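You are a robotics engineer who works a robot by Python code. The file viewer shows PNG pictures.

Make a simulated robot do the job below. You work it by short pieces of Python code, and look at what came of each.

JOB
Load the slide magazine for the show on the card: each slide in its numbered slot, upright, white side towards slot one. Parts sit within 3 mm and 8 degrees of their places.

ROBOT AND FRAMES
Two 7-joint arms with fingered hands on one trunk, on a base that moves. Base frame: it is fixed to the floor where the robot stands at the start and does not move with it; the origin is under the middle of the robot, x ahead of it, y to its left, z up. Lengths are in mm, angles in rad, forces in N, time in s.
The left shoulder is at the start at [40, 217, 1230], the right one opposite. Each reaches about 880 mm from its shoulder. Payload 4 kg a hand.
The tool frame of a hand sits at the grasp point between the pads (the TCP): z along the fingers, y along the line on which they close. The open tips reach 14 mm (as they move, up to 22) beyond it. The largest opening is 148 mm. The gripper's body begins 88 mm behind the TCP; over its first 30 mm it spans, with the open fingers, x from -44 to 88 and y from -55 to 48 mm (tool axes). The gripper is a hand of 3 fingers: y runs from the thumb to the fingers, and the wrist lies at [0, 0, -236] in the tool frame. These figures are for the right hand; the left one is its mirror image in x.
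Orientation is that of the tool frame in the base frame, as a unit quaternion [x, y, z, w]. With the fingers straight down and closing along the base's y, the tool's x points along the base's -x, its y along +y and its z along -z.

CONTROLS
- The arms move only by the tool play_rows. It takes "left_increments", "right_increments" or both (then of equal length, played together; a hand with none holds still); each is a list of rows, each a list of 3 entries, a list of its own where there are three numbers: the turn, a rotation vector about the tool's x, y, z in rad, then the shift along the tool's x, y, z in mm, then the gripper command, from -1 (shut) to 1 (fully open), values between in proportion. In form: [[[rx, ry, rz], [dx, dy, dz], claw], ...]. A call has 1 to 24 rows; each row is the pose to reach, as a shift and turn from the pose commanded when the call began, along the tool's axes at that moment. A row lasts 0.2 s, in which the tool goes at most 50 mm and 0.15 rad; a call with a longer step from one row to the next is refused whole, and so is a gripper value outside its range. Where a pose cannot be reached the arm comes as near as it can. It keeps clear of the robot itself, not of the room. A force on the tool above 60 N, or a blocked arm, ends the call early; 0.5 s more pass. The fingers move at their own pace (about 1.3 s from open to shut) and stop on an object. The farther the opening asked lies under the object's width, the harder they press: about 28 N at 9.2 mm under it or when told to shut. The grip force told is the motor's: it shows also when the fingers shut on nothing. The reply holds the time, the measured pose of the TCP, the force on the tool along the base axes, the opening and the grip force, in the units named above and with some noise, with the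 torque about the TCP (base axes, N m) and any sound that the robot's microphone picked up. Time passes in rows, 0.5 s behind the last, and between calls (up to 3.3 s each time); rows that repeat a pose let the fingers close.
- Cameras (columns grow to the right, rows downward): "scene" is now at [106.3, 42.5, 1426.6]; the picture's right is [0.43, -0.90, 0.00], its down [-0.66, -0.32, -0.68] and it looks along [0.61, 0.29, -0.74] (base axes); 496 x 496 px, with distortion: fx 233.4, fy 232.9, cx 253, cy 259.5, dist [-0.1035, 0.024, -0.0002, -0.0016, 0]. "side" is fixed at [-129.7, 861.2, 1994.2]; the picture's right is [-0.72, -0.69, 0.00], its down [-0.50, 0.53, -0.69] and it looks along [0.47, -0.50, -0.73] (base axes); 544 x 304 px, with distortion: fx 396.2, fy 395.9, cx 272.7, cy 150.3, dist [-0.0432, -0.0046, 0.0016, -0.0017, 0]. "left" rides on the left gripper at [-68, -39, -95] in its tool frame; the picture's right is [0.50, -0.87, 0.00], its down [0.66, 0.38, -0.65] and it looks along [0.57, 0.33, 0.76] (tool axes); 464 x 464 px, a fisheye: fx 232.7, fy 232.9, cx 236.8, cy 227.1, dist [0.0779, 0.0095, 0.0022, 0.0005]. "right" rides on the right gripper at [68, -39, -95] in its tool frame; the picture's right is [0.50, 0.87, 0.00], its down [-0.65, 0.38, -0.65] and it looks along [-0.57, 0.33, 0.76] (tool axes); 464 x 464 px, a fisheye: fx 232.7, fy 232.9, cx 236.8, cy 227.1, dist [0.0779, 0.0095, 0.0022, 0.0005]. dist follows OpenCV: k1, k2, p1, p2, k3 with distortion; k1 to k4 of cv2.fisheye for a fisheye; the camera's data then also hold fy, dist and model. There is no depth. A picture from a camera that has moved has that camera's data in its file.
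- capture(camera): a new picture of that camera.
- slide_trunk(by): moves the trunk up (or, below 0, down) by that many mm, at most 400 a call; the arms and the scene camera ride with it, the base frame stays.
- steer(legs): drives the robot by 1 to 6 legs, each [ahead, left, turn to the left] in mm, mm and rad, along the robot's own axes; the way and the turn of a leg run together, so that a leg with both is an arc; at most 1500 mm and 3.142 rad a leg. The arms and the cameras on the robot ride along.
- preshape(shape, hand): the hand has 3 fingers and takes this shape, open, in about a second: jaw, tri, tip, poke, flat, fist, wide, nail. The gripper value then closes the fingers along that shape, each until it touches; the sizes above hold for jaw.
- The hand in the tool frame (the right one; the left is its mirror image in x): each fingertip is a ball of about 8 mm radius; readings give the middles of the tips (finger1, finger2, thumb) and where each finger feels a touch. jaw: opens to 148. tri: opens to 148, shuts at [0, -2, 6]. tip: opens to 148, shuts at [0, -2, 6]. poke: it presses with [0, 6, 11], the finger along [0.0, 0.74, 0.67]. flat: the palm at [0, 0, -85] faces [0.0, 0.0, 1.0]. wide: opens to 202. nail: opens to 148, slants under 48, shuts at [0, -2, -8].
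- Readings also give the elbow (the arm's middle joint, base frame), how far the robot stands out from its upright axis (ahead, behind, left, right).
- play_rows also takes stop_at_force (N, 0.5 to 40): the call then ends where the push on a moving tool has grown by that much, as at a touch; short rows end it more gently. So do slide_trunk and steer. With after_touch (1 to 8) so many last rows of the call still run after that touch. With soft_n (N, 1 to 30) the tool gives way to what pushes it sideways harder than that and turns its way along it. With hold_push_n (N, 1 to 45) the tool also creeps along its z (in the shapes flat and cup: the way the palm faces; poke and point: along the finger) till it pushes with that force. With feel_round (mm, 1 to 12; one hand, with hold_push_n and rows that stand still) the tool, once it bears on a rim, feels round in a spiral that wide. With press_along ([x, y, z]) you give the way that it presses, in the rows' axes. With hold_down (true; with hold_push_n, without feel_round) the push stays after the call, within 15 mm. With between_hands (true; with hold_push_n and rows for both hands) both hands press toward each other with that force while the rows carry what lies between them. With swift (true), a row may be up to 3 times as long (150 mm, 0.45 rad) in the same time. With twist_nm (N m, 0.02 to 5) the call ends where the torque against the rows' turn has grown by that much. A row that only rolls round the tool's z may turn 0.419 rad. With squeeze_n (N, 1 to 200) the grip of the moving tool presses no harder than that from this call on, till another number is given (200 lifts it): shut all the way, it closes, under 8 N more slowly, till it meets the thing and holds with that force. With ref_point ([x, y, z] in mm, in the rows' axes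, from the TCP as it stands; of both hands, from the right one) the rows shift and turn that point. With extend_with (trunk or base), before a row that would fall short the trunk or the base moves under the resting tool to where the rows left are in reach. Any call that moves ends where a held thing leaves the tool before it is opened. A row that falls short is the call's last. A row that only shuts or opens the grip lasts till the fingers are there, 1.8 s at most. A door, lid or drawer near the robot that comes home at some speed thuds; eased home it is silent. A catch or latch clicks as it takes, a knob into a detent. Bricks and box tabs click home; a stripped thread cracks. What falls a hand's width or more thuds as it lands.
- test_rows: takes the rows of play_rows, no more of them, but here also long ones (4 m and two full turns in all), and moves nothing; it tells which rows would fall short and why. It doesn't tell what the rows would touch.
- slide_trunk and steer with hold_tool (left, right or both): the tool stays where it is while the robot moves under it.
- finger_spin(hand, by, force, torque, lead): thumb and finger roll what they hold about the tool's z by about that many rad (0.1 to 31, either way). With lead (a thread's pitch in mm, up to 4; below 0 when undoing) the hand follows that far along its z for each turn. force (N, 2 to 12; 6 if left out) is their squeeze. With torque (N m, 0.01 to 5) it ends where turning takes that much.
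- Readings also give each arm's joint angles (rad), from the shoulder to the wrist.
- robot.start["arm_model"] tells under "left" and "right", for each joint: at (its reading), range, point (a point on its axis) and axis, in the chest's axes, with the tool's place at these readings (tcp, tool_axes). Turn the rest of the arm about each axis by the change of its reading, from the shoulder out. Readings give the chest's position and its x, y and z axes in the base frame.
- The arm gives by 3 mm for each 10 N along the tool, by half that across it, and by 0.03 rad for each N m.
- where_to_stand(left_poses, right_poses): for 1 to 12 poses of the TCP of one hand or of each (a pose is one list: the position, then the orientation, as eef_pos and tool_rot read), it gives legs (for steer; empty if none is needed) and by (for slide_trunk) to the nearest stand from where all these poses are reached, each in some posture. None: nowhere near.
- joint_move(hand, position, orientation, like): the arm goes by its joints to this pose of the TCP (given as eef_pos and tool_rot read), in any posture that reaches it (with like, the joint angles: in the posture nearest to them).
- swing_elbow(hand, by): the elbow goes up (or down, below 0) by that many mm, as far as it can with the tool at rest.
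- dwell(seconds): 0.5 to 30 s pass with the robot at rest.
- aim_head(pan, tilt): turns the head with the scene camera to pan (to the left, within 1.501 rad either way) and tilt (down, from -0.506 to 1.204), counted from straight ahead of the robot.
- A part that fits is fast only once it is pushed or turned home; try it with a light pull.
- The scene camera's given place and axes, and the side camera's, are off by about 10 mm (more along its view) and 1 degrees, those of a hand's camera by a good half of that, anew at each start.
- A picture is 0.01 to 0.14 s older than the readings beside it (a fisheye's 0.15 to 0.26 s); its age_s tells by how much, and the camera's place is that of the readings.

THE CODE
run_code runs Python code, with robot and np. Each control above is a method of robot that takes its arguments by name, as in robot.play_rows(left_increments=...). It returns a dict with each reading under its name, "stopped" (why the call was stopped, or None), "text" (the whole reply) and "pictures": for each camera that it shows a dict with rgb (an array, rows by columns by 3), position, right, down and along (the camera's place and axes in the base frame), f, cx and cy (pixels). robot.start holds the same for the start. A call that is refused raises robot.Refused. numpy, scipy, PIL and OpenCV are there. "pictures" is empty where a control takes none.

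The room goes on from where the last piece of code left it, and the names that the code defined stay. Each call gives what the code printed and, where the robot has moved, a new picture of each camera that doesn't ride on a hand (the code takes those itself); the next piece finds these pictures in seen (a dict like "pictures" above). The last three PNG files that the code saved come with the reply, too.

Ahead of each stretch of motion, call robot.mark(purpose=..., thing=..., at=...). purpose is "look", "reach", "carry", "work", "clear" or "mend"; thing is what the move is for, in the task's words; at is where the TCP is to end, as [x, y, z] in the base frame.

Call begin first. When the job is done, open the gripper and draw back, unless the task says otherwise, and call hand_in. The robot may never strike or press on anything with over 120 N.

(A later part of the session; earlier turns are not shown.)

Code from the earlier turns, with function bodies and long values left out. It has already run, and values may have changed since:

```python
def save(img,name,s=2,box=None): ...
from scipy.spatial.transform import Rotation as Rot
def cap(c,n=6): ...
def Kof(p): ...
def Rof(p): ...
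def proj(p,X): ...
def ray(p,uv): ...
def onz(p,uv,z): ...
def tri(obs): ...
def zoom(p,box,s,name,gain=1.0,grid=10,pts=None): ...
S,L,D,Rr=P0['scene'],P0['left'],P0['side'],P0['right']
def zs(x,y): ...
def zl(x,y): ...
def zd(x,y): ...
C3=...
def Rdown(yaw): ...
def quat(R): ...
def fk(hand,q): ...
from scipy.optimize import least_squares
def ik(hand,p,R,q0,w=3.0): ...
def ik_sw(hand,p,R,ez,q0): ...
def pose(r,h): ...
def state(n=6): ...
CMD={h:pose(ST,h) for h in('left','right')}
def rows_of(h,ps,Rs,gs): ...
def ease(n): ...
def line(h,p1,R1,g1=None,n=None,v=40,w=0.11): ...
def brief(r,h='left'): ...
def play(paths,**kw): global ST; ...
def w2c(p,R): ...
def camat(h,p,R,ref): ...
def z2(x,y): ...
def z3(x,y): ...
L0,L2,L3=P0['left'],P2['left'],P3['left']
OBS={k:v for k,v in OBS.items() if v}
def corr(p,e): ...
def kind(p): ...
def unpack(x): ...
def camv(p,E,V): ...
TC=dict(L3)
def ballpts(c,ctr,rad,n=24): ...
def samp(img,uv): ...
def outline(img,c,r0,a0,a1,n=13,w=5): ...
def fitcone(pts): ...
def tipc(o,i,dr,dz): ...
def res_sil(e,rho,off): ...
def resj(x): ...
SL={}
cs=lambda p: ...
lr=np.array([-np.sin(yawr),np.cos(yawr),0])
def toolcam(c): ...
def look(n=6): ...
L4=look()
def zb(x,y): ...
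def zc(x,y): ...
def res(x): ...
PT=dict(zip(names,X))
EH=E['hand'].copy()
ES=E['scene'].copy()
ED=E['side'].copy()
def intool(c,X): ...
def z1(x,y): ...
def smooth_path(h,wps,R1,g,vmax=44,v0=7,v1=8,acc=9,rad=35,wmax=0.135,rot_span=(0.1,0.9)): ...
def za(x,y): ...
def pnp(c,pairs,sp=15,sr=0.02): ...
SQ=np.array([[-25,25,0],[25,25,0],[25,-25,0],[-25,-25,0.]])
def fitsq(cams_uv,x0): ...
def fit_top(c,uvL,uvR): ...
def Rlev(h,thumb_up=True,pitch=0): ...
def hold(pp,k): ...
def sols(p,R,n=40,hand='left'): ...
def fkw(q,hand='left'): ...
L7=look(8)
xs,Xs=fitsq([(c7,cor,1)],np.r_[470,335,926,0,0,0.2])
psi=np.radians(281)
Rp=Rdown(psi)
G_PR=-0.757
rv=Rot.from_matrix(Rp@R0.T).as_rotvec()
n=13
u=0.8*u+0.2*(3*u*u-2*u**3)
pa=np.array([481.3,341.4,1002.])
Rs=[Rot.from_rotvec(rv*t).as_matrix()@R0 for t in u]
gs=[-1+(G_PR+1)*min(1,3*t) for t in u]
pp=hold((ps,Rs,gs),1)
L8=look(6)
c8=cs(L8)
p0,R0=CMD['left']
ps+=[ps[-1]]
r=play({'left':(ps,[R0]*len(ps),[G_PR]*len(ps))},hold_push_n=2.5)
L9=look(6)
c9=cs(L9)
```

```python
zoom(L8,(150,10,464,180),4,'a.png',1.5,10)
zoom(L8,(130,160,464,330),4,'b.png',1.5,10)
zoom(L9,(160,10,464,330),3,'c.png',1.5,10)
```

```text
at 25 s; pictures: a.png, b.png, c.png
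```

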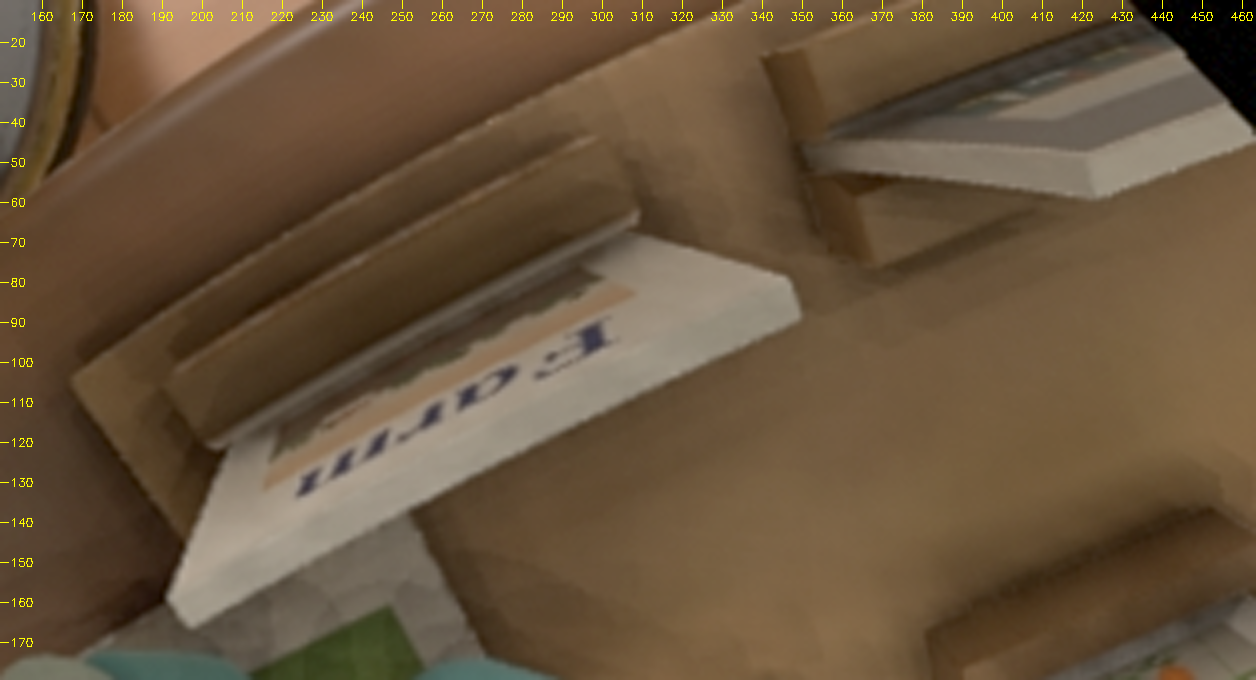

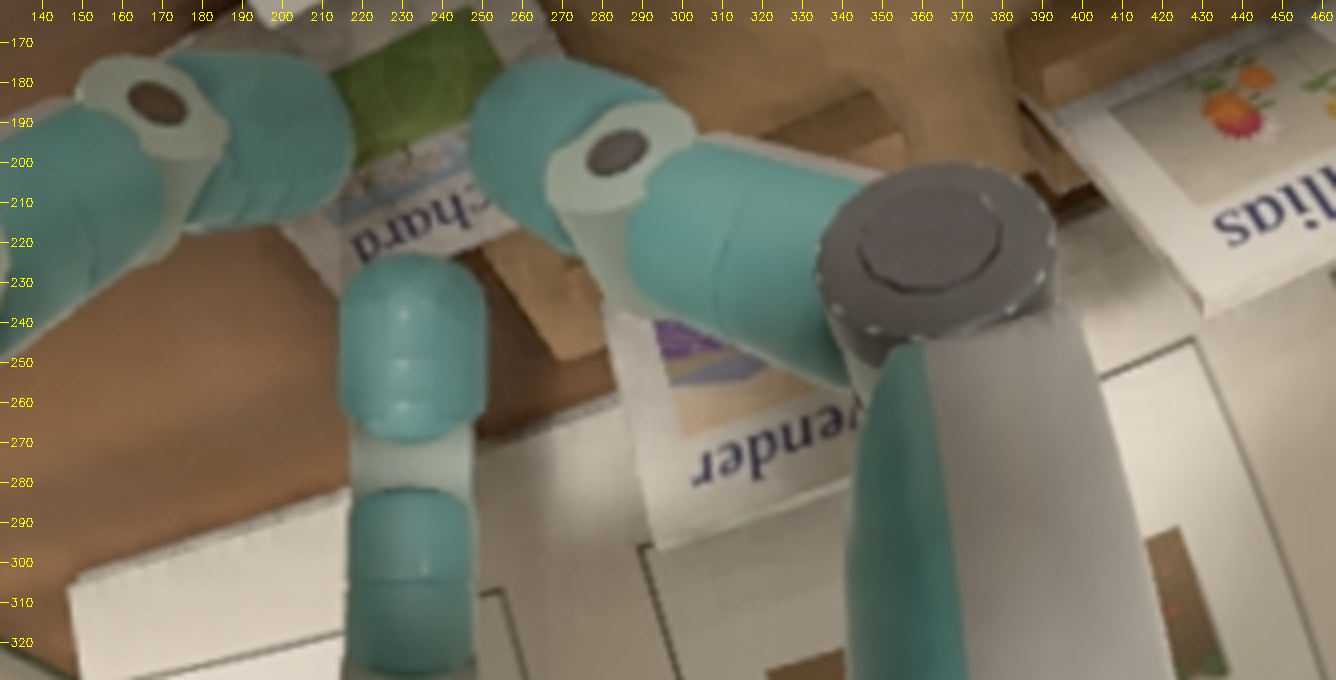

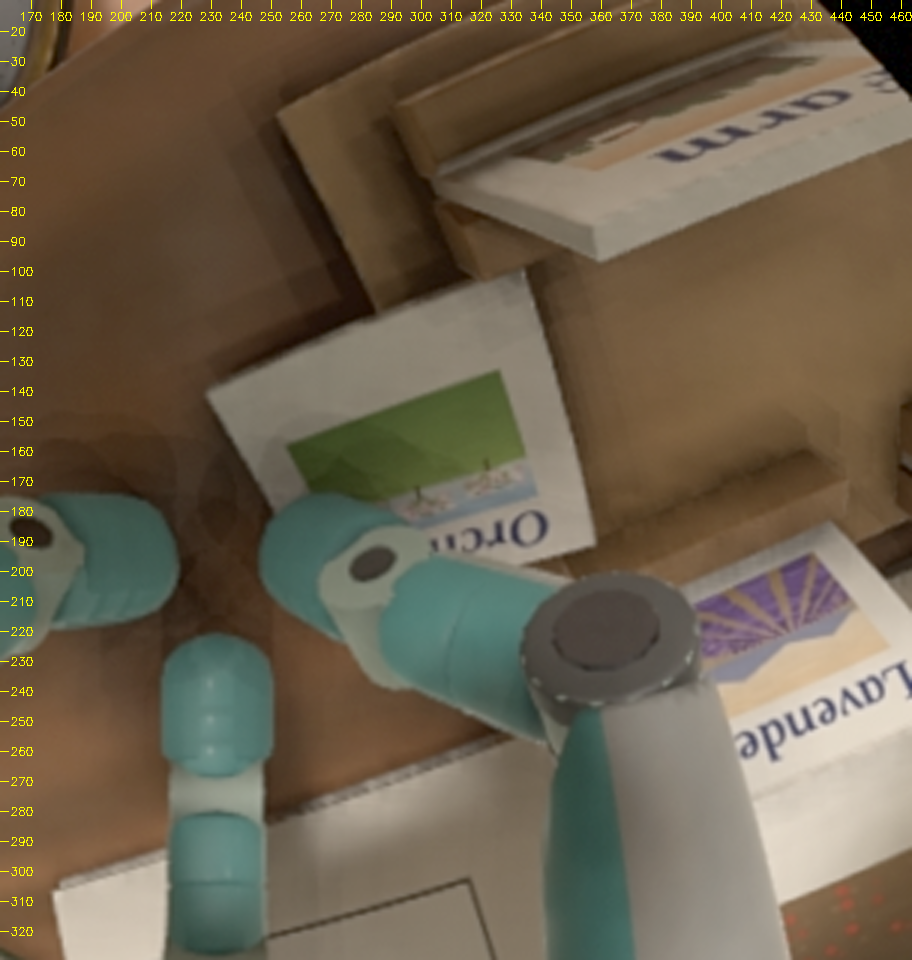

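```python
def z7(x,y): return (30+x/5-.5,y/5-.5)
def z8a(x,y): return (150+x/4-.5,10+y/4-.5)
def z8b(x,y): return (130+x/4-.5,160+y/4-.5)
def z9(x,y): return (210+x/6-.5,30+y/6-.5)
def z9c(x,y): return (160+x/3-.5,10+y/3-.5)
OBS['F3L'].append((L7,z7(119,192))); OBS['F3R']+=[(L7,z7(332,466)),(L8,z8a(1093,175))]
OBS['B3R']+=[(L7,z7(795,92)),(L8,z8b(1204,307))]
OBS['F4L']=[(L7,z7(436,598)),(L8,z8a(795,297)),(S,zs(768,460)),(D,zd(775,335))]
OBS['F4R']=[(L7,z7(643,849)),(L8,z8a(178,612)),(L9,z9(893,367))]
OBS['rackFR']=[(L7,z7(688,830)),(L8,z8a(68,381)),(L9,z9(249,104))]
OBS['rackBR']=[(L7,z7(1207,538)),(L8,z8b(563,361))]
OBS['cardBR']=[(L8,z8b(68,590)),(L9,z9c(54,893))]
OBS['n6']=[(L8,(604/2-.5,822/2-.5))]+[(p,uv) for p,uv in C3['n6'] if p is not Rr]
OBS['railR']=[(L8,z8a(205,447)),(L9,z9(563,235))]
OBS['lavR']=[(L7,z7(1128,568)),(L8,z8b(656,545))]
names=list(OBS); views=[L0,L2,L3,L4,L7,L8,L9]
SL['F4']=SL['F4']
for k in names:
    if k not in PT: PT[k]=tri([(cs(p),uv) for p,uv in OBS[k]])[0]
tips40=[[-24.25,14,6],[24.25,14,6],[0,-28,6]]; tips148=[[-71,41,6],[71,41,6],[0,-82,6]]
x0=np.r_[EH,ES,ED,np.zeros(6*len(views)),np.concatenate([PT[k] for k in names])]; n0=len(x0)
s=least_squares(resj,np.r_[x0,10,np.zeros(4)],loss='soft_l1',x_scale='jac'); E,V,X=unpack(s.x[:n0])
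cov=np.linalg.inv(s.jac.T@s.jac); sd=np.sqrt(np.diag(cov))
for k in E: print(k,E[k][:3],np.degrees(E[k][3:]))
print('sd hand',sd[:3],np.degrees(sd[3:6]),'tip',s.x[n0:],sd[n0:]); print(np.c_[V[:,:3],np.degrees(V[:,3:])])
PT=dict(zip(names,X)); EH=E['hand'].copy(); ES=E['scene'].copy(); ED=E['side'].copy(); ct=corr(TC,EH)
for k in names:
    rr=[np.round(proj(camv(p,E,V),PT[k])[0]-uv,1).tolist() for p,uv in OBS[k]]
    if k[0] not in 'BF' or np.abs(rr).max()>0.9: print(k,PT[k],rr)
for k in ['B1','B2','B3','B4','F1','F2','F3','F4']:
    d=PT[k+'L']-PT[k+'R']; SL[k]=(PT[k+'L']+PT[k+'R'])/2; print(k,SL[k],np.linalg.norm(d),np.degrees(np.arctan2(d[1],d[0]))-90)
c9=camv(L9,E,V)
uvs=np.array([z9(745,412),z9(892,970),z9(108,663)])
def f(x):
    X=Rot.from_rotvec(x[3:]).apply(SQ)+x[:3]
    e=proj(c9,X[[0,1,3]])-uvs
    return np.r_[e.ravel()/0.5,(X[2,2]-X[3,2])/0.1,(X[0,2]-X[3,2]-6)/1.5]
s2=least_squares(f,np.r_[481,335,927,0.1,0,0.2]); Xs=Rot.from_rotvec(s2.x[3:]).apply(SQ)+s2.x[:3]; print(s2.x[:3],np.degrees(s2.x[3:]),s2.fun); print(Xs)
print('in tool',[intool(c9,x) for x in Xs],intool(c9,PT['rackFR']),intool(c9,PT['rackBR']))
```

```text
hand [ 1.47  0.08 10.71] [ 0.11 -0.43  0.27]
scene [  0.    1.6 -21.5] [0.31 0.23 0.09]
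side [-0.95 -1.11 -4.44] [-0.2  -0.08  0.08]
sd hand [0.35 1.36 1.74] [0.11 0.14 0.08] tip [10.28  2.63  0.81  1.99 -0.82] [0.12 0.26 2.06 0.59 2.06]
[[ 0.94  0.14 -0.25 -0.    0.02  0.01]
 [-0.52 -0.12 -0.12 -0.01  0.04  0.02]
 [-0.26  0.65  0.5   0.08  0.14 -0.29]
 [-1.18 -0.53 -0.61 -0.01 -0.04  0.14]
 [ 0.38 -0.66 -0.29 -0.02 -0.04 -0.02]
 [-0.18  0.35  0.18  0.02  0.01 -0.04]
 [-0.17 -0.08  0.49  0.01 -0.    0.  ]]
B1L [462.37 626.97 973.28] [[-1.0, 0.5], [-1.3, -0.1], [0.1, 0.4], [0.1, -0.0], [-0.1, -0.0]]
F1R [395.07 562.03 973.5 ] [[0.4, -0.0], [1.0, 0.0], [0.3, -0.2], [-0.5, -0.4]]
F3L [414.4  465.94 973.27] [[-0.1, -0.2], [-0.6, -0.1], [-0.4, 1.1], [0.2, -0.0], [0.1, -0.0], [-0.2, 0.1], [0.0, -0.1]]
cardBL [498.25 624.09 920.04] [[-1.5, -0.2], [0.4, -0.1], [0.1, -0.3], [0.8, 0.2], [-0.2, 0.1]]
rackFL [363.59 620.53 922.38] [[-0.6, 0.3], [-0.3, -0.1], [0.1, 0.2], [0.6, 0.2]]
rackBL [476.52 644.83 921.34] [[-0.0, 0.1], [-0.3, 0.0]]
rackFR [424.81 326.9  921.91] [[0.5, 0.2], [-0.3, -0.6], [0.3, 0.2]]
rackBR [538.89 350.65 922.12] [[-0.0, -0.0], [-0.0, 0.0]]
cardBR [581.49 213.42 924.33] [[0.0, -0.1], [-0.0, 0.1]]
n6 [ 611.13  350.32 1020.45] [[0.1, -0.0], [0.3, -0.3], [0.6, 0.1]]
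railR [437.03 342.2  933.69] [[0.3, 0.7], [-0.2, -0.5]]
lavR [523.89 361.62 972.77] [[0.0, 0.1], [0.0, -0.0]]
B1 [467.64 602.59 973.34] 49.897615704039374 12.200037119694557
B2 [483.02 530.18 973.48] 49.93387332917851 11.971276636041068
B3 [498.08 457.6  973.36] 50.08091659532078 11.936254962087688
B4 [513.26 384.92 973.39] 49.9093873199164 11.903295307147062
F1 [389.63 586.21 973.45] 49.55472707924611 12.677758464813977
F2 [404.85 514.1  973.42] 50.0953316149752 12.150566768159436
F3 [419.54 441.52 973.4 ] 49.91109943464447 11.896450324449503
F4 [434.61 368.82 973.42] 49.707615932867505 11.500422629955906
[480.56 333.04 925.7 ] [9.75 0.79 9.42] [ 0.62 -0.32 -0.65 -0.31 -0.09  0.58  0.13  1.66]
[[451.86 353.24 929.93]
 [501.18 361.45 929.95]
 [509.27 312.84 921.46]
 [459.94 304.64 921.45]]
in tool [array([-28.5 , -63.97,   9.12]), array([ 21.48, -62.55,   8.99]), array([ 20.1 , -13.3 ,  17.52]), array([-29.88, -14.72,  17.65])] [-60.08 -43.31  17.24] [ 56.44 -44.71  16.75]
at 25 s; pictures: none, as the robot has not moved
```

```python
psi=np.radians(279.4)
def Rtilt(psi,t=np.radians(7)): return Rdown(psi)@Rot.from_rotvec([t,0,0]).as_matrix()
Rt=Rtilt(psi); print('thumb z vs finger z',(Rt@np.array([0,-40,17]))[2],(Rt@np.array([0,20,17]))[2])
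if (Rt@np.array([0,-40,17]))[2]<(Rt@np.array([0,20,17]))[2]:
    def Rtilt(psi,t=np.radians(7)): return Rdown(psi)@Rot.from_rotvec([-t,0,0]).as_matrix()
    Rt=Rtilt(psi)
print('thumb z vs finger z',(Rt@np.array([0,-40,17]))[2],(Rt@np.array([0,20,17]))[2])
REF=np.array([0,20,17.]); yh=np.array([np.cos(psi),np.sin(psi),0]); ZT=918.8
chord=np.r_[(s2.x[:3]+5*yh)[:2],ZT]
pt=chord-Rt@REF; print(pt)
robot.mark(purpose='mend',thing='fallen Orchard slide, by its edges',at=pt.tolist())
p0,R0=CMD['left']; G76=76/74-1
rv=Rot.from_matrix(Rt@R0.T).as_rotvec()
ps=[p0+[0,0,6],p0+[0,0,14]]; Rs=[R0,R0]; gs=[G_PR,G_PR]
for t in ease(5):
    ps.append((p0+[0,0,15])*(1-t)+(pt+[0,0,15])*t); Rs.append(Rot.from_rotvec(rv*t).as_matrix()@R0); gs.append(G_PR+(G76-G_PR)*min(1,t*1.3))
for dz in (10,5,2.5): ps.append(pt+[0,0,dz]); Rs.append(Rt); gs.append(G76)
r=play({'left':hold((ps,Rs,gs),1)})
L10=look(6); c10=cs(L10)
zoom(L10,(0,0,464,464),2,'a.png',1.4,0,proj(c10,Xs))
```

```text
thumb z vs finger z -11.998510841696575 -19.310671446005422
thumb z vs finger z -11.998510841696575 -19.310671446005422
[478.47 345.65 938.11]
t 27.0 stop None pos [478.9 347.  940.5] err [ 0.43  1.35 -0.11] roterr deg [0.01 0.11 0.03] F [0.0, 0.3, 0.4] open 75.6 ff 0.2
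  tips [[-39.5, 23.1, 5.5], [39.0, 23.5, 5.9], [0.1, -45.7, 5.6]] q [1.25, 0.99, -1.307, 1.981, -2.552, 2.149, 1.763] elbow [265.0, 493.3, 1164.3]
   ["left joints allow a turn about the tool's z of: [5.236, -1.396]"]
cam-tool [479.12 347.71 939.99] err [ 0.65  2.06 -0.62] rot [ 0.04  0.11 -0.06]
at 27 s; pictures: scene, side, a.png
```

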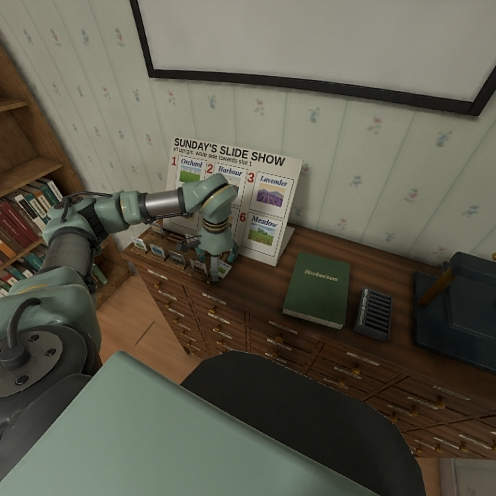

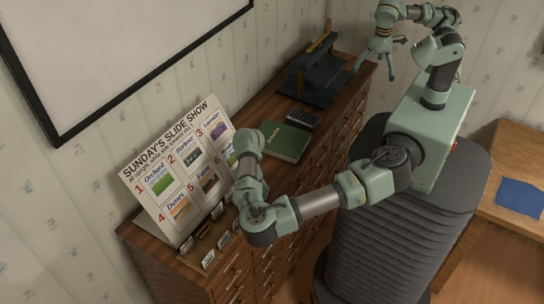

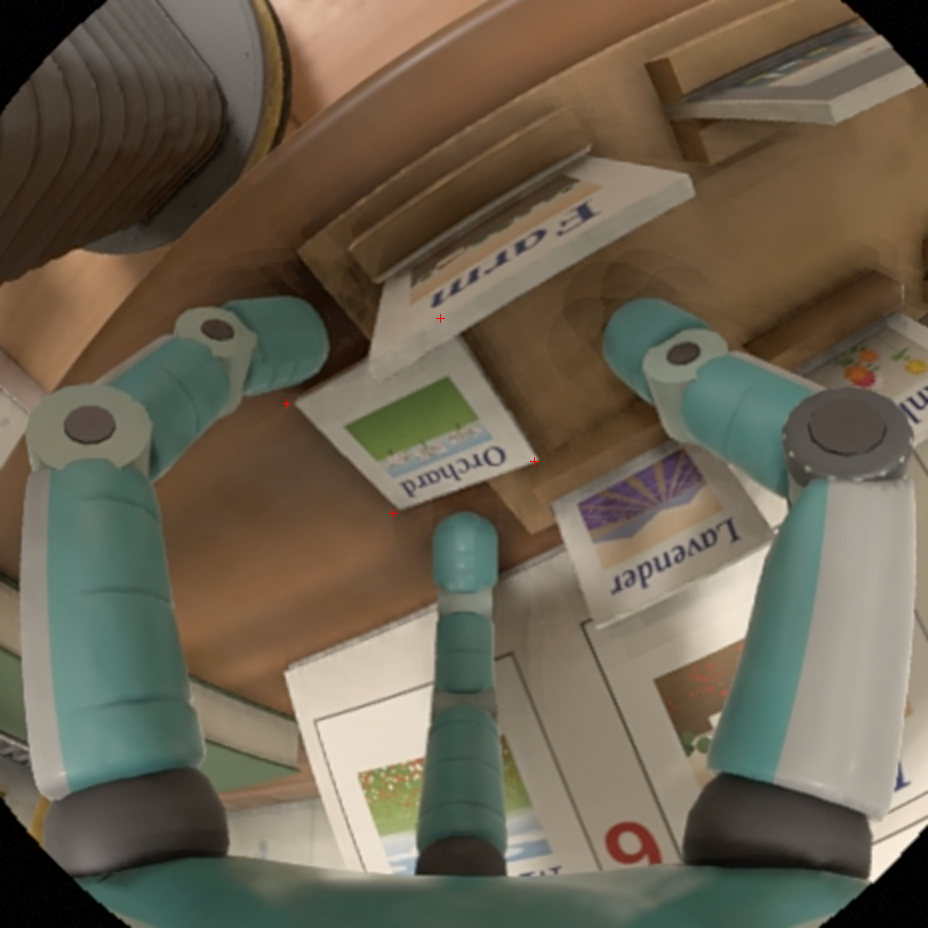

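```python
p0,R0=CMD['left']; G50=50/74-1
gs=[G76]*4+[G76+(G50-G76)*t for t in (0.5,1,1,1,1)]
r=play({'left':([p0]*len(gs),[R0]*len(gs),gs)},hold_push_n=2,squeeze_n=3)
L11=look(6); c11=cs(L11)
zoom(L11,(100,110,380,320),4,'a.png',1.4,0,proj(c11,Xs))
```

```text
t 34.2 stop None pos [478.5 346.5 936.7] err [ 0.03  0.85 -3.91] roterr deg [-0.11  0.1   0.03] F [0.0, -0.9, 1.3] open 56.2 ff 3.6
  tips [[-30.4, 17.1, 4.6], [30.9, 17.0, 4.7], [-0.4, -32.8, 4.9]] q [1.241, 0.99, -1.306, 1.981, -2.553, 2.142, 1.766] elbow [262.8, 492.3, 1163.8]
   ['left_mean force: [0.26, -0.65, 1.47]', 'left_touch: [[-25.7, 17.7, 9.3], [25.2, 17.4, 8.1], -]', "left joints allow a turn about the tool's z of: [5.236, -1.396]"]
cam-tool [478.17 346.08 937.06] err [-0.3   0.43 -3.55] rot [-0.1   0.09 -0.03]
at 34 s; pictures: scene, side, a.png
```

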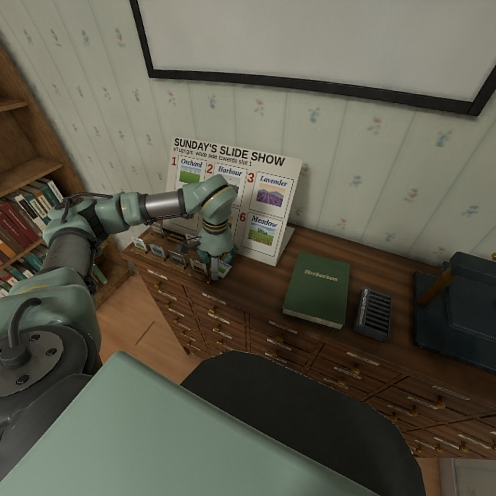

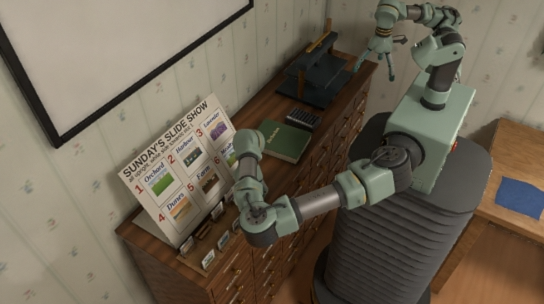

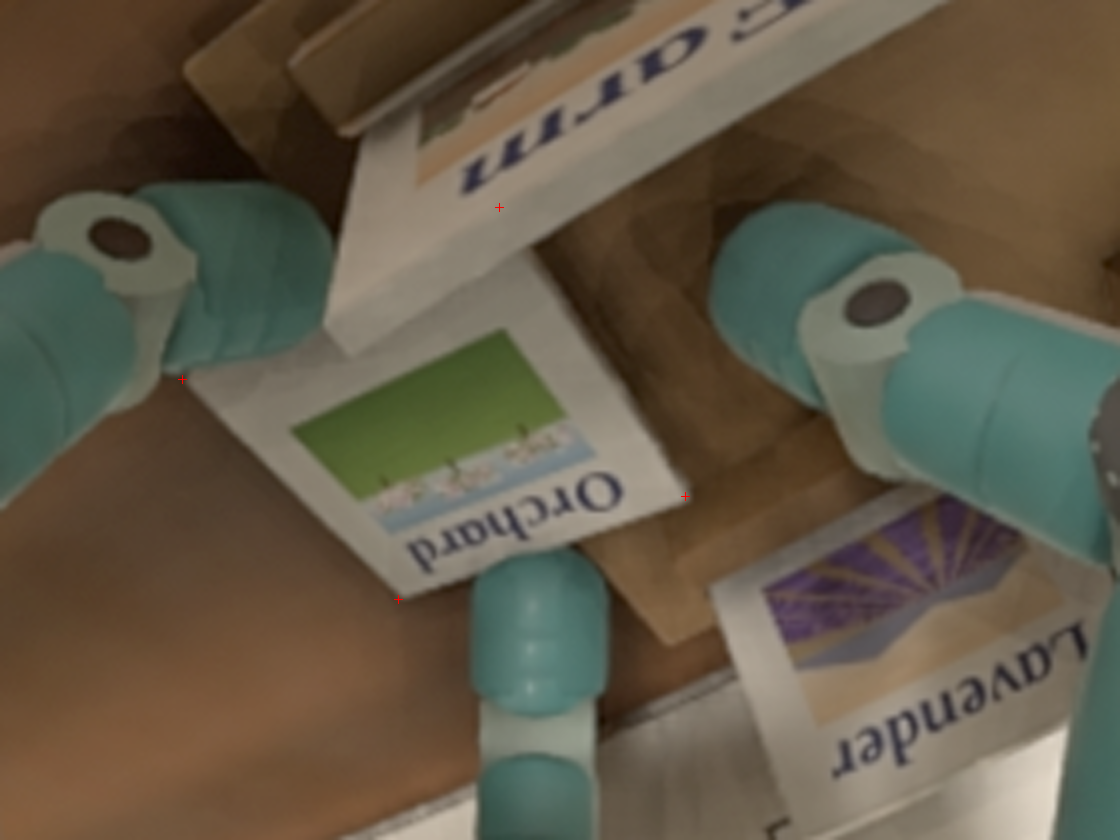

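```python
CMD['left']=(np.r_[CMD['left'][0][:2],936.8],CMD['left'][1])
p0,R0=CMD['left']; yh=np.array([np.cos(np.radians(281)),np.sin(np.radians(281)),0])
robot.mark(purpose='mend',thing='fallen Orchard slide, slid clear of the rack',at=(p0+85*yh).tolist())
ps=[p0+85*yh*t for t in ease(12)]
r=play({'left':hold((ps,[R0]*len(ps),[G50]*len(ps)),1)},hold_push_n=2)
L12=look(6); c12=cs(L12)
zoom(L12,(0,0,464,464),2,'a.png',1.4,0,proj(c12,Xs+85*yh))
```

```text
t 37.6 stop None pos [494.4 264.5 938.8] err [-0.29  2.29  2.  ] roterr deg [-0.1  -0.01  0.02] F [-0.1, 1.2, 5.2] open 50.0 ff 0.0
  tips [[-28.1, 18.1, 5.6], [28.4, 18.2, 6.4], [0.1, -33.1, 6.2]] q [1.265, 0.792, -1.332, 2.007, -2.608, 2.234, 1.929] elbow [319.8, 451.5, 1150.0]
   ['left_touch: [[-25.3, 20.3, 14.2], [25.7, 21.2, 13.6], -]', "left joints allow a turn about the tool's z of: [5.411, -1.222]"]
cam-tool [495.75 264.17 936.55] err [ 1.06  1.96 -0.25] rot [-0.08 -0.07  0.01]
at 38 s; pictures: scene, side, a.png
```

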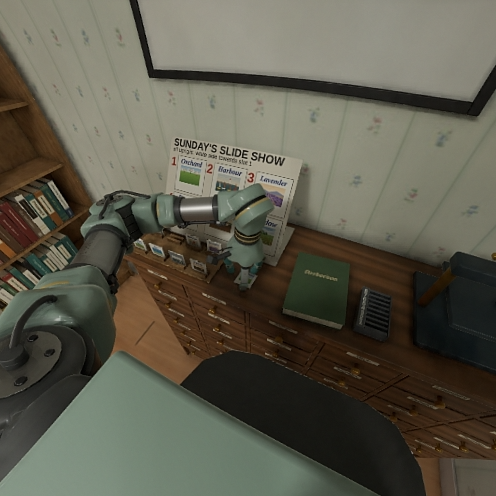

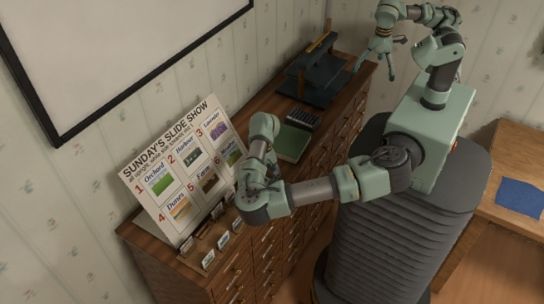

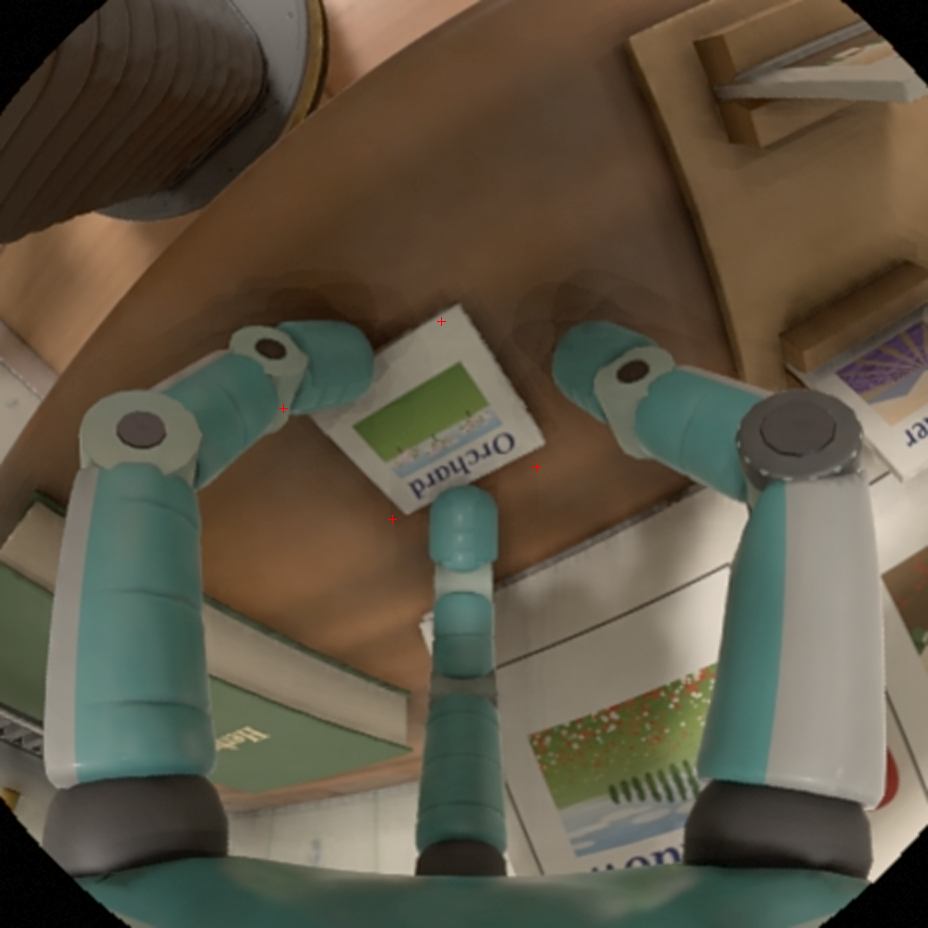

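```python
zoom(L12,(130,130,300,280),7,'a.png',1.4,10)
zoom(L12,(0,0,300,260),4,'b.png',1.5,10)
```

```text
at 38 s; pictures: a.png, b.png
```

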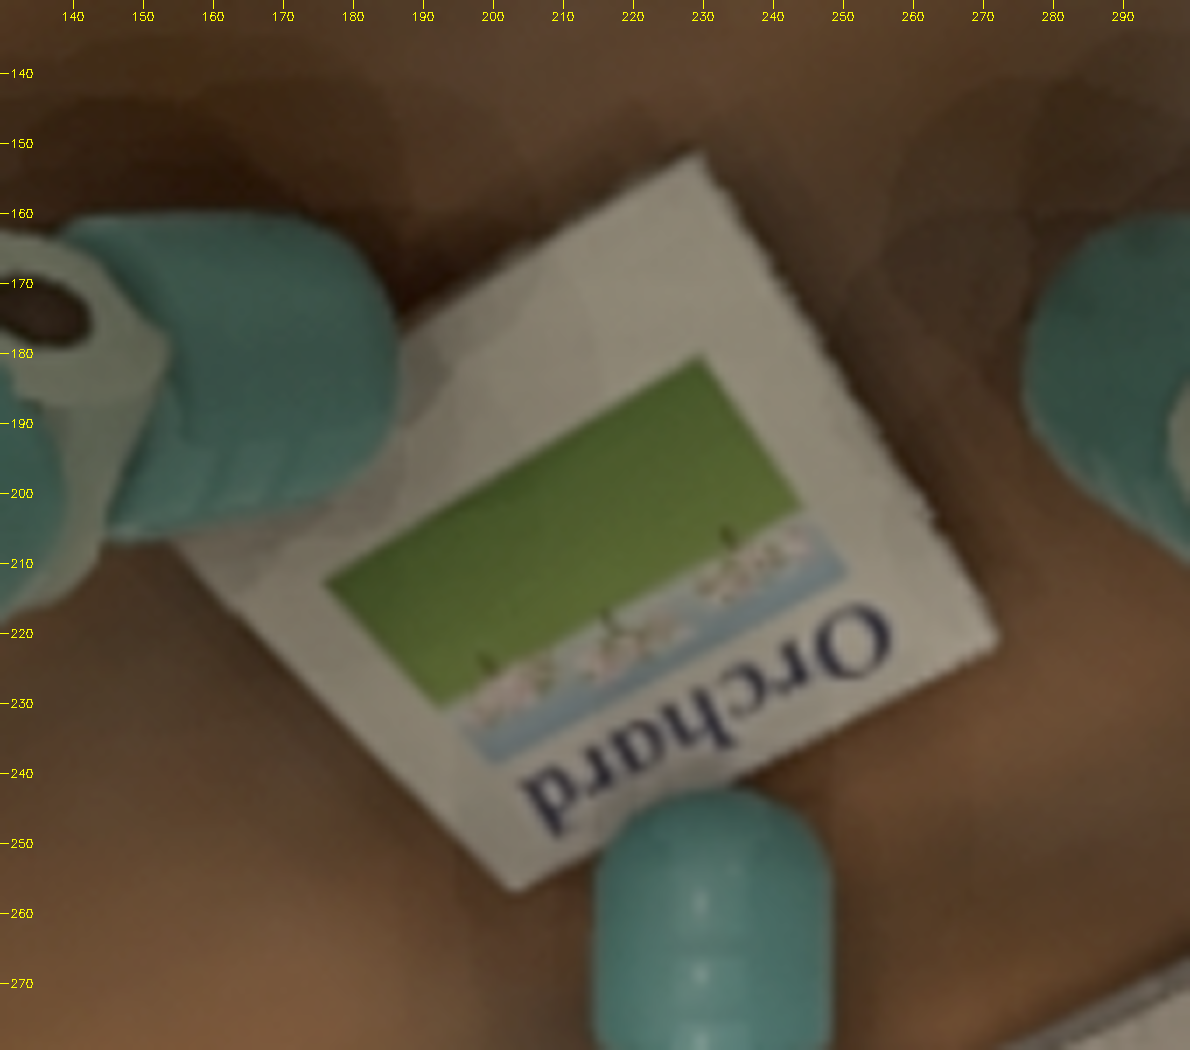

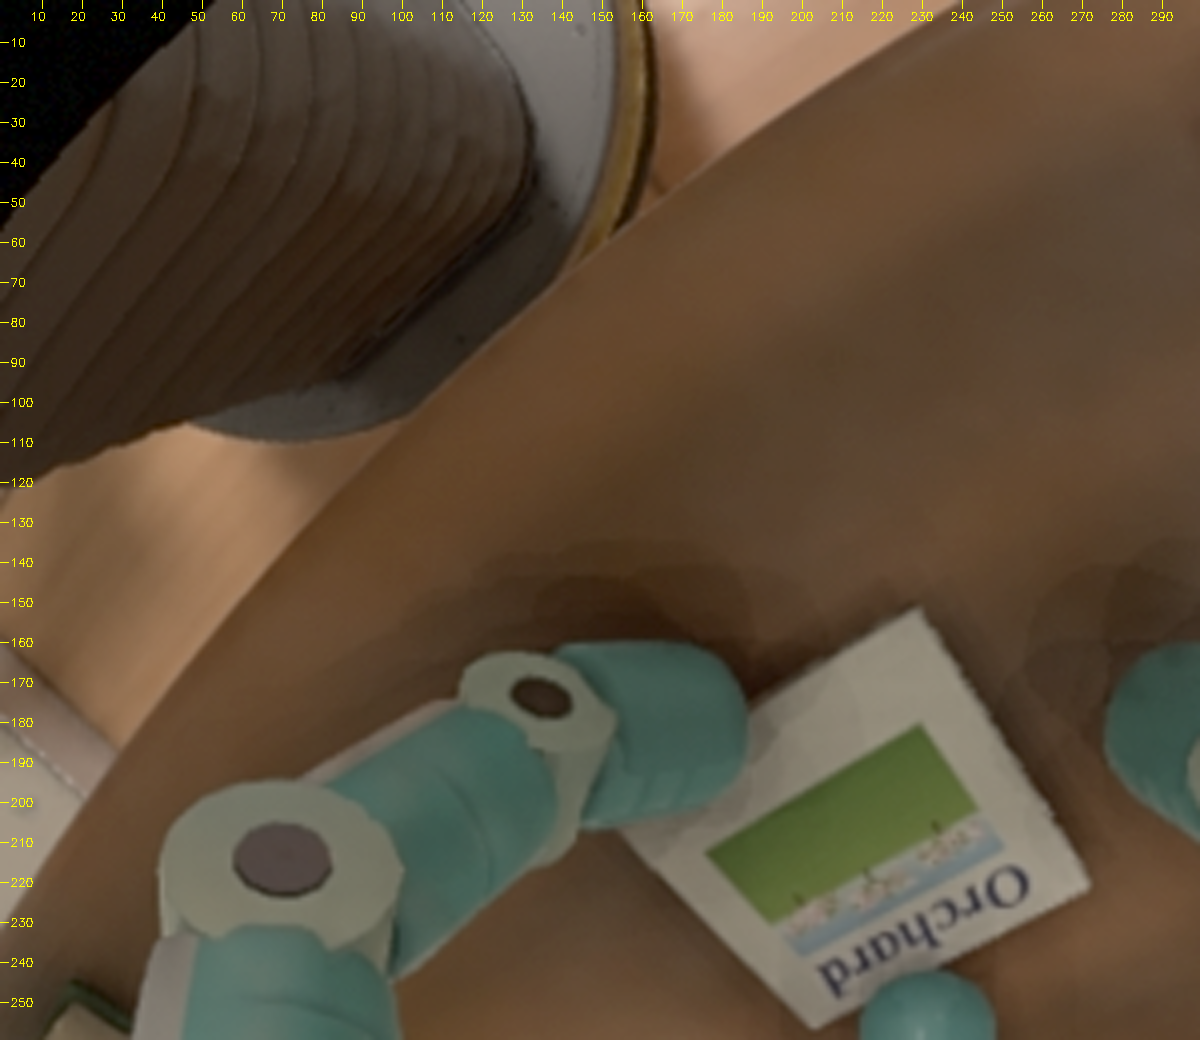

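```python
def zz(x,y): return (130+x/7-.5,130+y/7-.5)
def zq(x,y): return (x/4-.5,y/4-.5)
def fitflat(c,pairs,x0,zfix=None):
    def f(x):
        X=Rot.from_euler('z',x[3]).apply(SQ)+x[:3]
        e=np.concatenate([proj(c,X[i])[0]-uv for i,uv in pairs])
        return np.r_[e,0 if zfix is None else (x[2]-zfix)/0.5]
    s=least_squares(f,x0); print('flat',s.x[:3],np.degrees(s.x[3]),np.round(s.fun,1)); return s.x
xf=fitflat(c12,[(0,zz(702,152)),(1,zz(1002,640)),(2,zz(513,895))],np.r_[497,250,921,0.17])
Xf=Rot.from_euler('z',xf[3]).apply(SQ)+xf[:3]
print('in tool',intool(c12,xf[:3]),[intool(c12,x) for x in Xf])
ed=np.array([onz(c12,zq(*q),xf[2]-3.2) for q in[(935,5),(750,133),(612,235),(412,415),(260,580),(120,752),(20,890)]]); print(ed)
k=np.polyfit(ed[:,1],ed[:,0],1); print(k,np.degrees(np.arctan(-k[0])),ed[:,0]-np.polyval(k,ed[:,1]))
print('book corner',onz(c12,zq(75,985),xf[2]-3.2), 'rack',onz(c12,(627/2,37/2),923),PT['rackFR'])
```

```text
flat [497.95 254.25 920.18] 9.554054499599625 [-0.2 -0.   0.2  0.4  0.  -0.4  0. ]
in tool [ 0.53 12.04 15.03] [array([-24.53, -12.72,  18.01]), array([ 25.47, -12.83,  18.07]), array([25.59, 36.8 , 12.06]), array([-24.41,  36.92,  12.  ])]
[[408.48 299.72 916.98]
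 [413.82 277.56 916.98]
 [417.26 260.18 916.98]
 [423.62 230.47 916.98]
 [430.06 200.71 916.98]
 [437.73 162.12 916.98]
 [445.47 120.96 916.98]]
[ -0.21 471.04] 11.683612372855594 [-0.59  0.17  0.02  0.23  0.52  0.21 -0.56]
book corner [464.82 112.61 916.98] rack [425.01 327.58 923.  ] [424.81 326.9  921.91]
at 38 s; pictures: none, as the robot has not moved
```

```python
yawe=np.radians(11.7); ne=np.array([np.cos(yawe),np.sin(yawe),0]); le=np.array([-np.sin(yawe),np.cos(yawe),0])
CMD['left']=(np.r_[CMD['left'][0][:2],937.3],CMD['left'][1])
def turn_about(ctr,ang,shift,n,g):
    p0,R0=CMD['left']; u=np.arange(1,n+1)/n; u=0.8*u+0.2*(3*u*u-2*u**3); ps=[];Rs=[]
    for t in u:
        Q=Rot.from_euler('z',ang*t).as_matrix(); ps.append(ctr+Q@(p0-ctr)+shift*t); Rs.append(Q@R0)
    return ps,Rs,[g]*n
ctr=CMD['left'][0]+CMD['left'][1]@intool(c12,xf[:3])
pp=turn_about(ctr,np.radians(-90),-28*ne-8*le,13,G50)
robot.mark(purpose='mend',thing='fallen Orchard slide, turned title to the front',at=pp[0][-1].tolist())
r=play({'left':hold(pp,1)},hold_push_n=2)
L13=look(6); c13=cs(L13)
zoom(L13,(0,0,464,464),2,'a.png',1.4,0)
zoom(L13,(130,130,300,280),7,'b.png',1.4,10)
```

```text
t 41.0 stop None pos [481.4 242.3 937. ] err [ 0.43  1.33 -0.3 ] roterr deg [-0.02  0.25 -0.05] F [-0.2, -0.7, 0.4] open 50.0 ff 0.0
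  tips [[-29.3, 16.7, 6.0], [28.4, 17.4, 5.6], [0.1, -33.1, 6.2]] q [1.398, 0.885, -1.541, 2.187, -2.419, 1.834, 0.71] elbow [301.7, 474.4, 1185.2]
   ['left_touch: [[-25.9, 17.6, 13.7], [24.9, 18.0, 12.6], -]', "left joints allow a turn about the tool's z of: [4.189, -2.618]"]
cam-tool [481.49 241.05 937.91] err [0.52 0.08 0.61] rot [ 0.1  -0.02 -0.03]
at 41 s; pictures: scene, side, a.png, b.png
```

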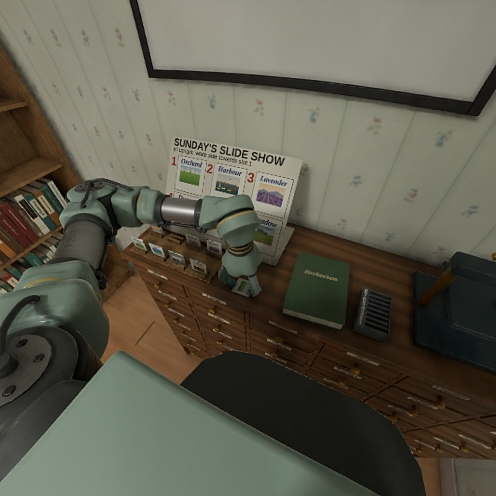

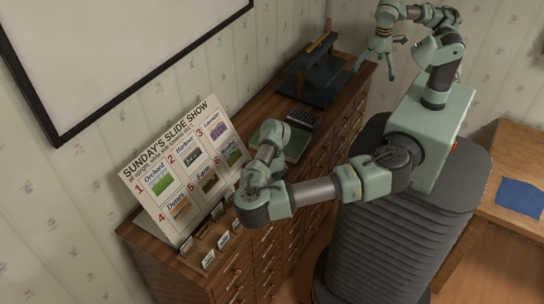

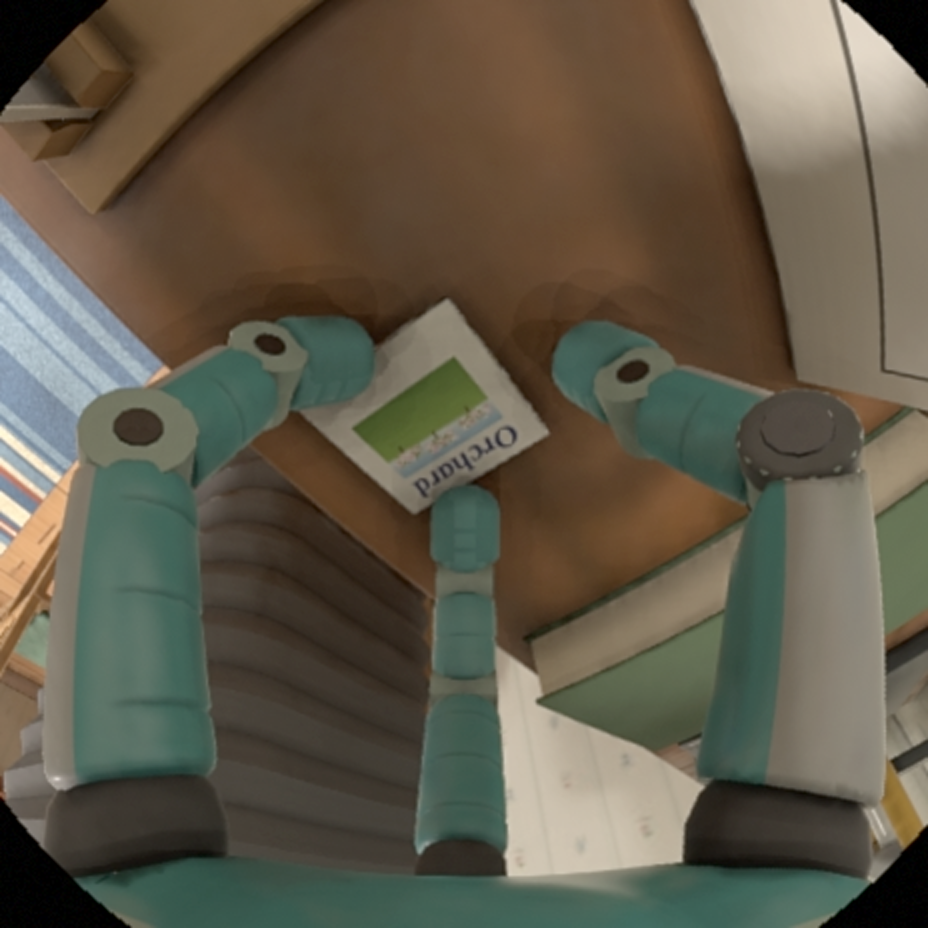

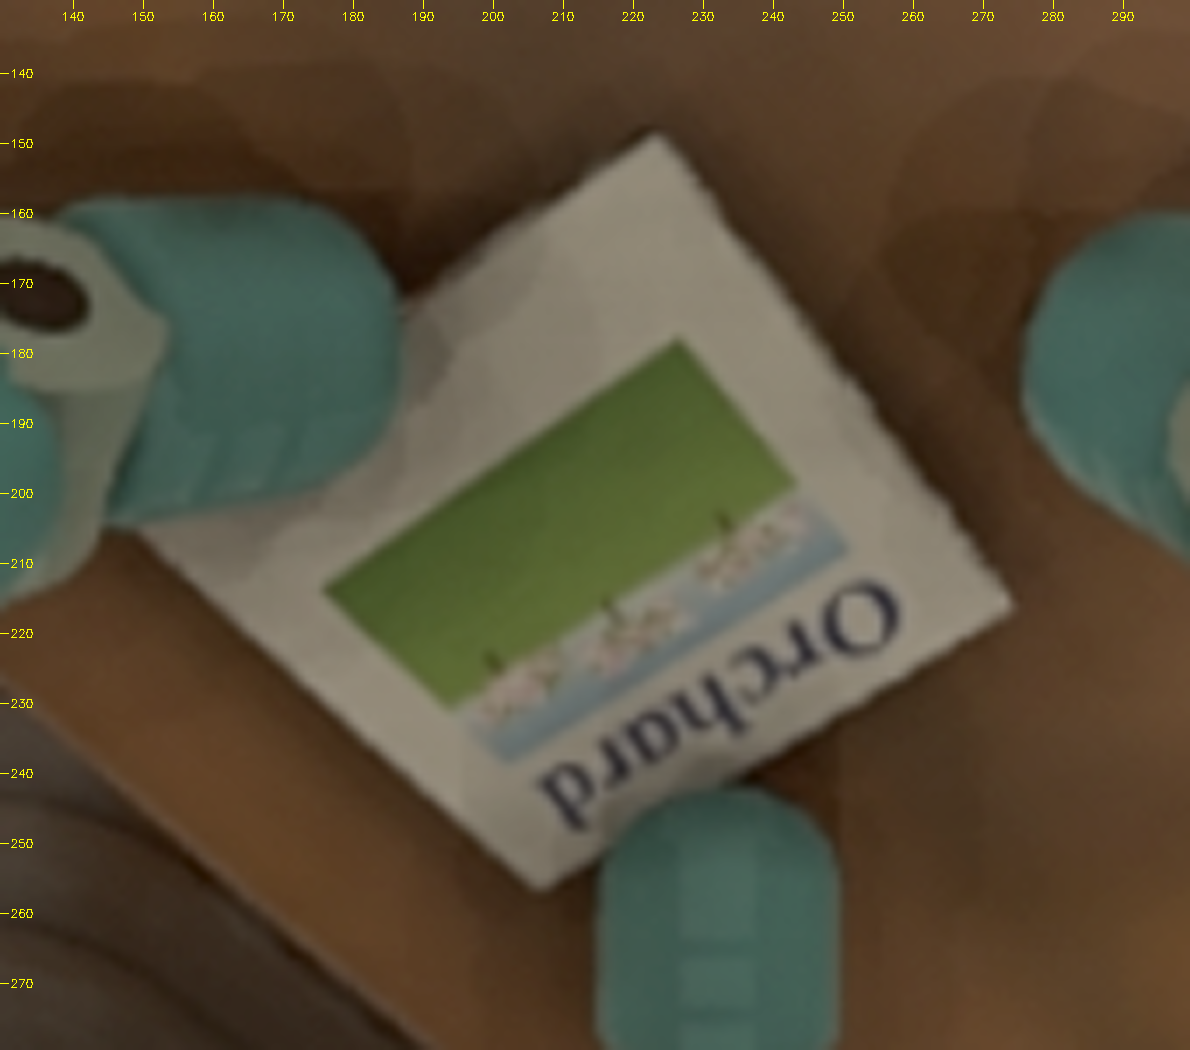

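```python
xf=fitflat(c13,[(0,zz(659,131)),(1,zz(1018,606)),(2,zz(540,893))],np.r_[472,240,921,-1.35])
print('inside',(xf[0]-np.polyval(k,xf[1]))*np.cos(yawe),'in tool',intool(c13,xf[:3]))
CMD['left']=(np.r_[CMD['left'][0][:2],937.3],CMD['left'][1])
ctr=CMD['left'][0]+CMD['left'][1]@intool(c13,xf[:3])
ang=(yawe-np.pi)-xf[3]-np.radians(1.5); print(np.degrees(ang))
ins=(xf[0]-np.polyval(k,xf[1]))*np.cos(yawe)
pp=turn_about(ctr,ang,-(ins-16)*ne,14,G50)
robot.mark(purpose='mend',thing='fallen Orchard slide, turned title to the front',at=pp[0][-1].tolist())
r=play({'left':hold(pp,1)},hold_push_n=2)
L14=look(6); c14=cs(L14)
zoom(L14,(0,0,464,464),2,'a.png',1.4,0)
zoom(L14,(130,130,330,300),6,'b.png',1.4,10)
```

```text
flat [471.97 240.16 922.33] -75.89506120422247 [-0.1 -0.2 -0.2  0.3  0.2 -0.1  0. ]
inside 49.53611195620385 in tool [-0.65 11.38 14.3 ]
-93.90493879577751
t 44.4 stop None pos [439.  224.7 937.6] err [0.13 1.02 0.3 ] roterr deg [-0.22 -0.14 -0.09] F [-0.9, -0.6, 1.3] open 50.3 ff 0.1
  tips [[-28.7, 15.2, 5.1], [28.4, 17.4, 5.6], [0.1, -33.1, 6.2]] q [1.538, 0.951, -1.73, 2.236, -2.126, 1.571, -0.834] elbow [283.1, 489.7, 1215.6]
   ['left_touch: [[-26.3, 15.8, 13.5], [25.7, 17.8, 11.9], -]', "left joints allow a turn about the tool's z of: [2.269, -4.538]"]
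cam-tool [440.04 224.83 936.67] err [ 1.16  1.15 -0.63] rot [-0.2  -0.34 -0.14]
at 44 s; pictures: scene, side, a.png, b.png
```

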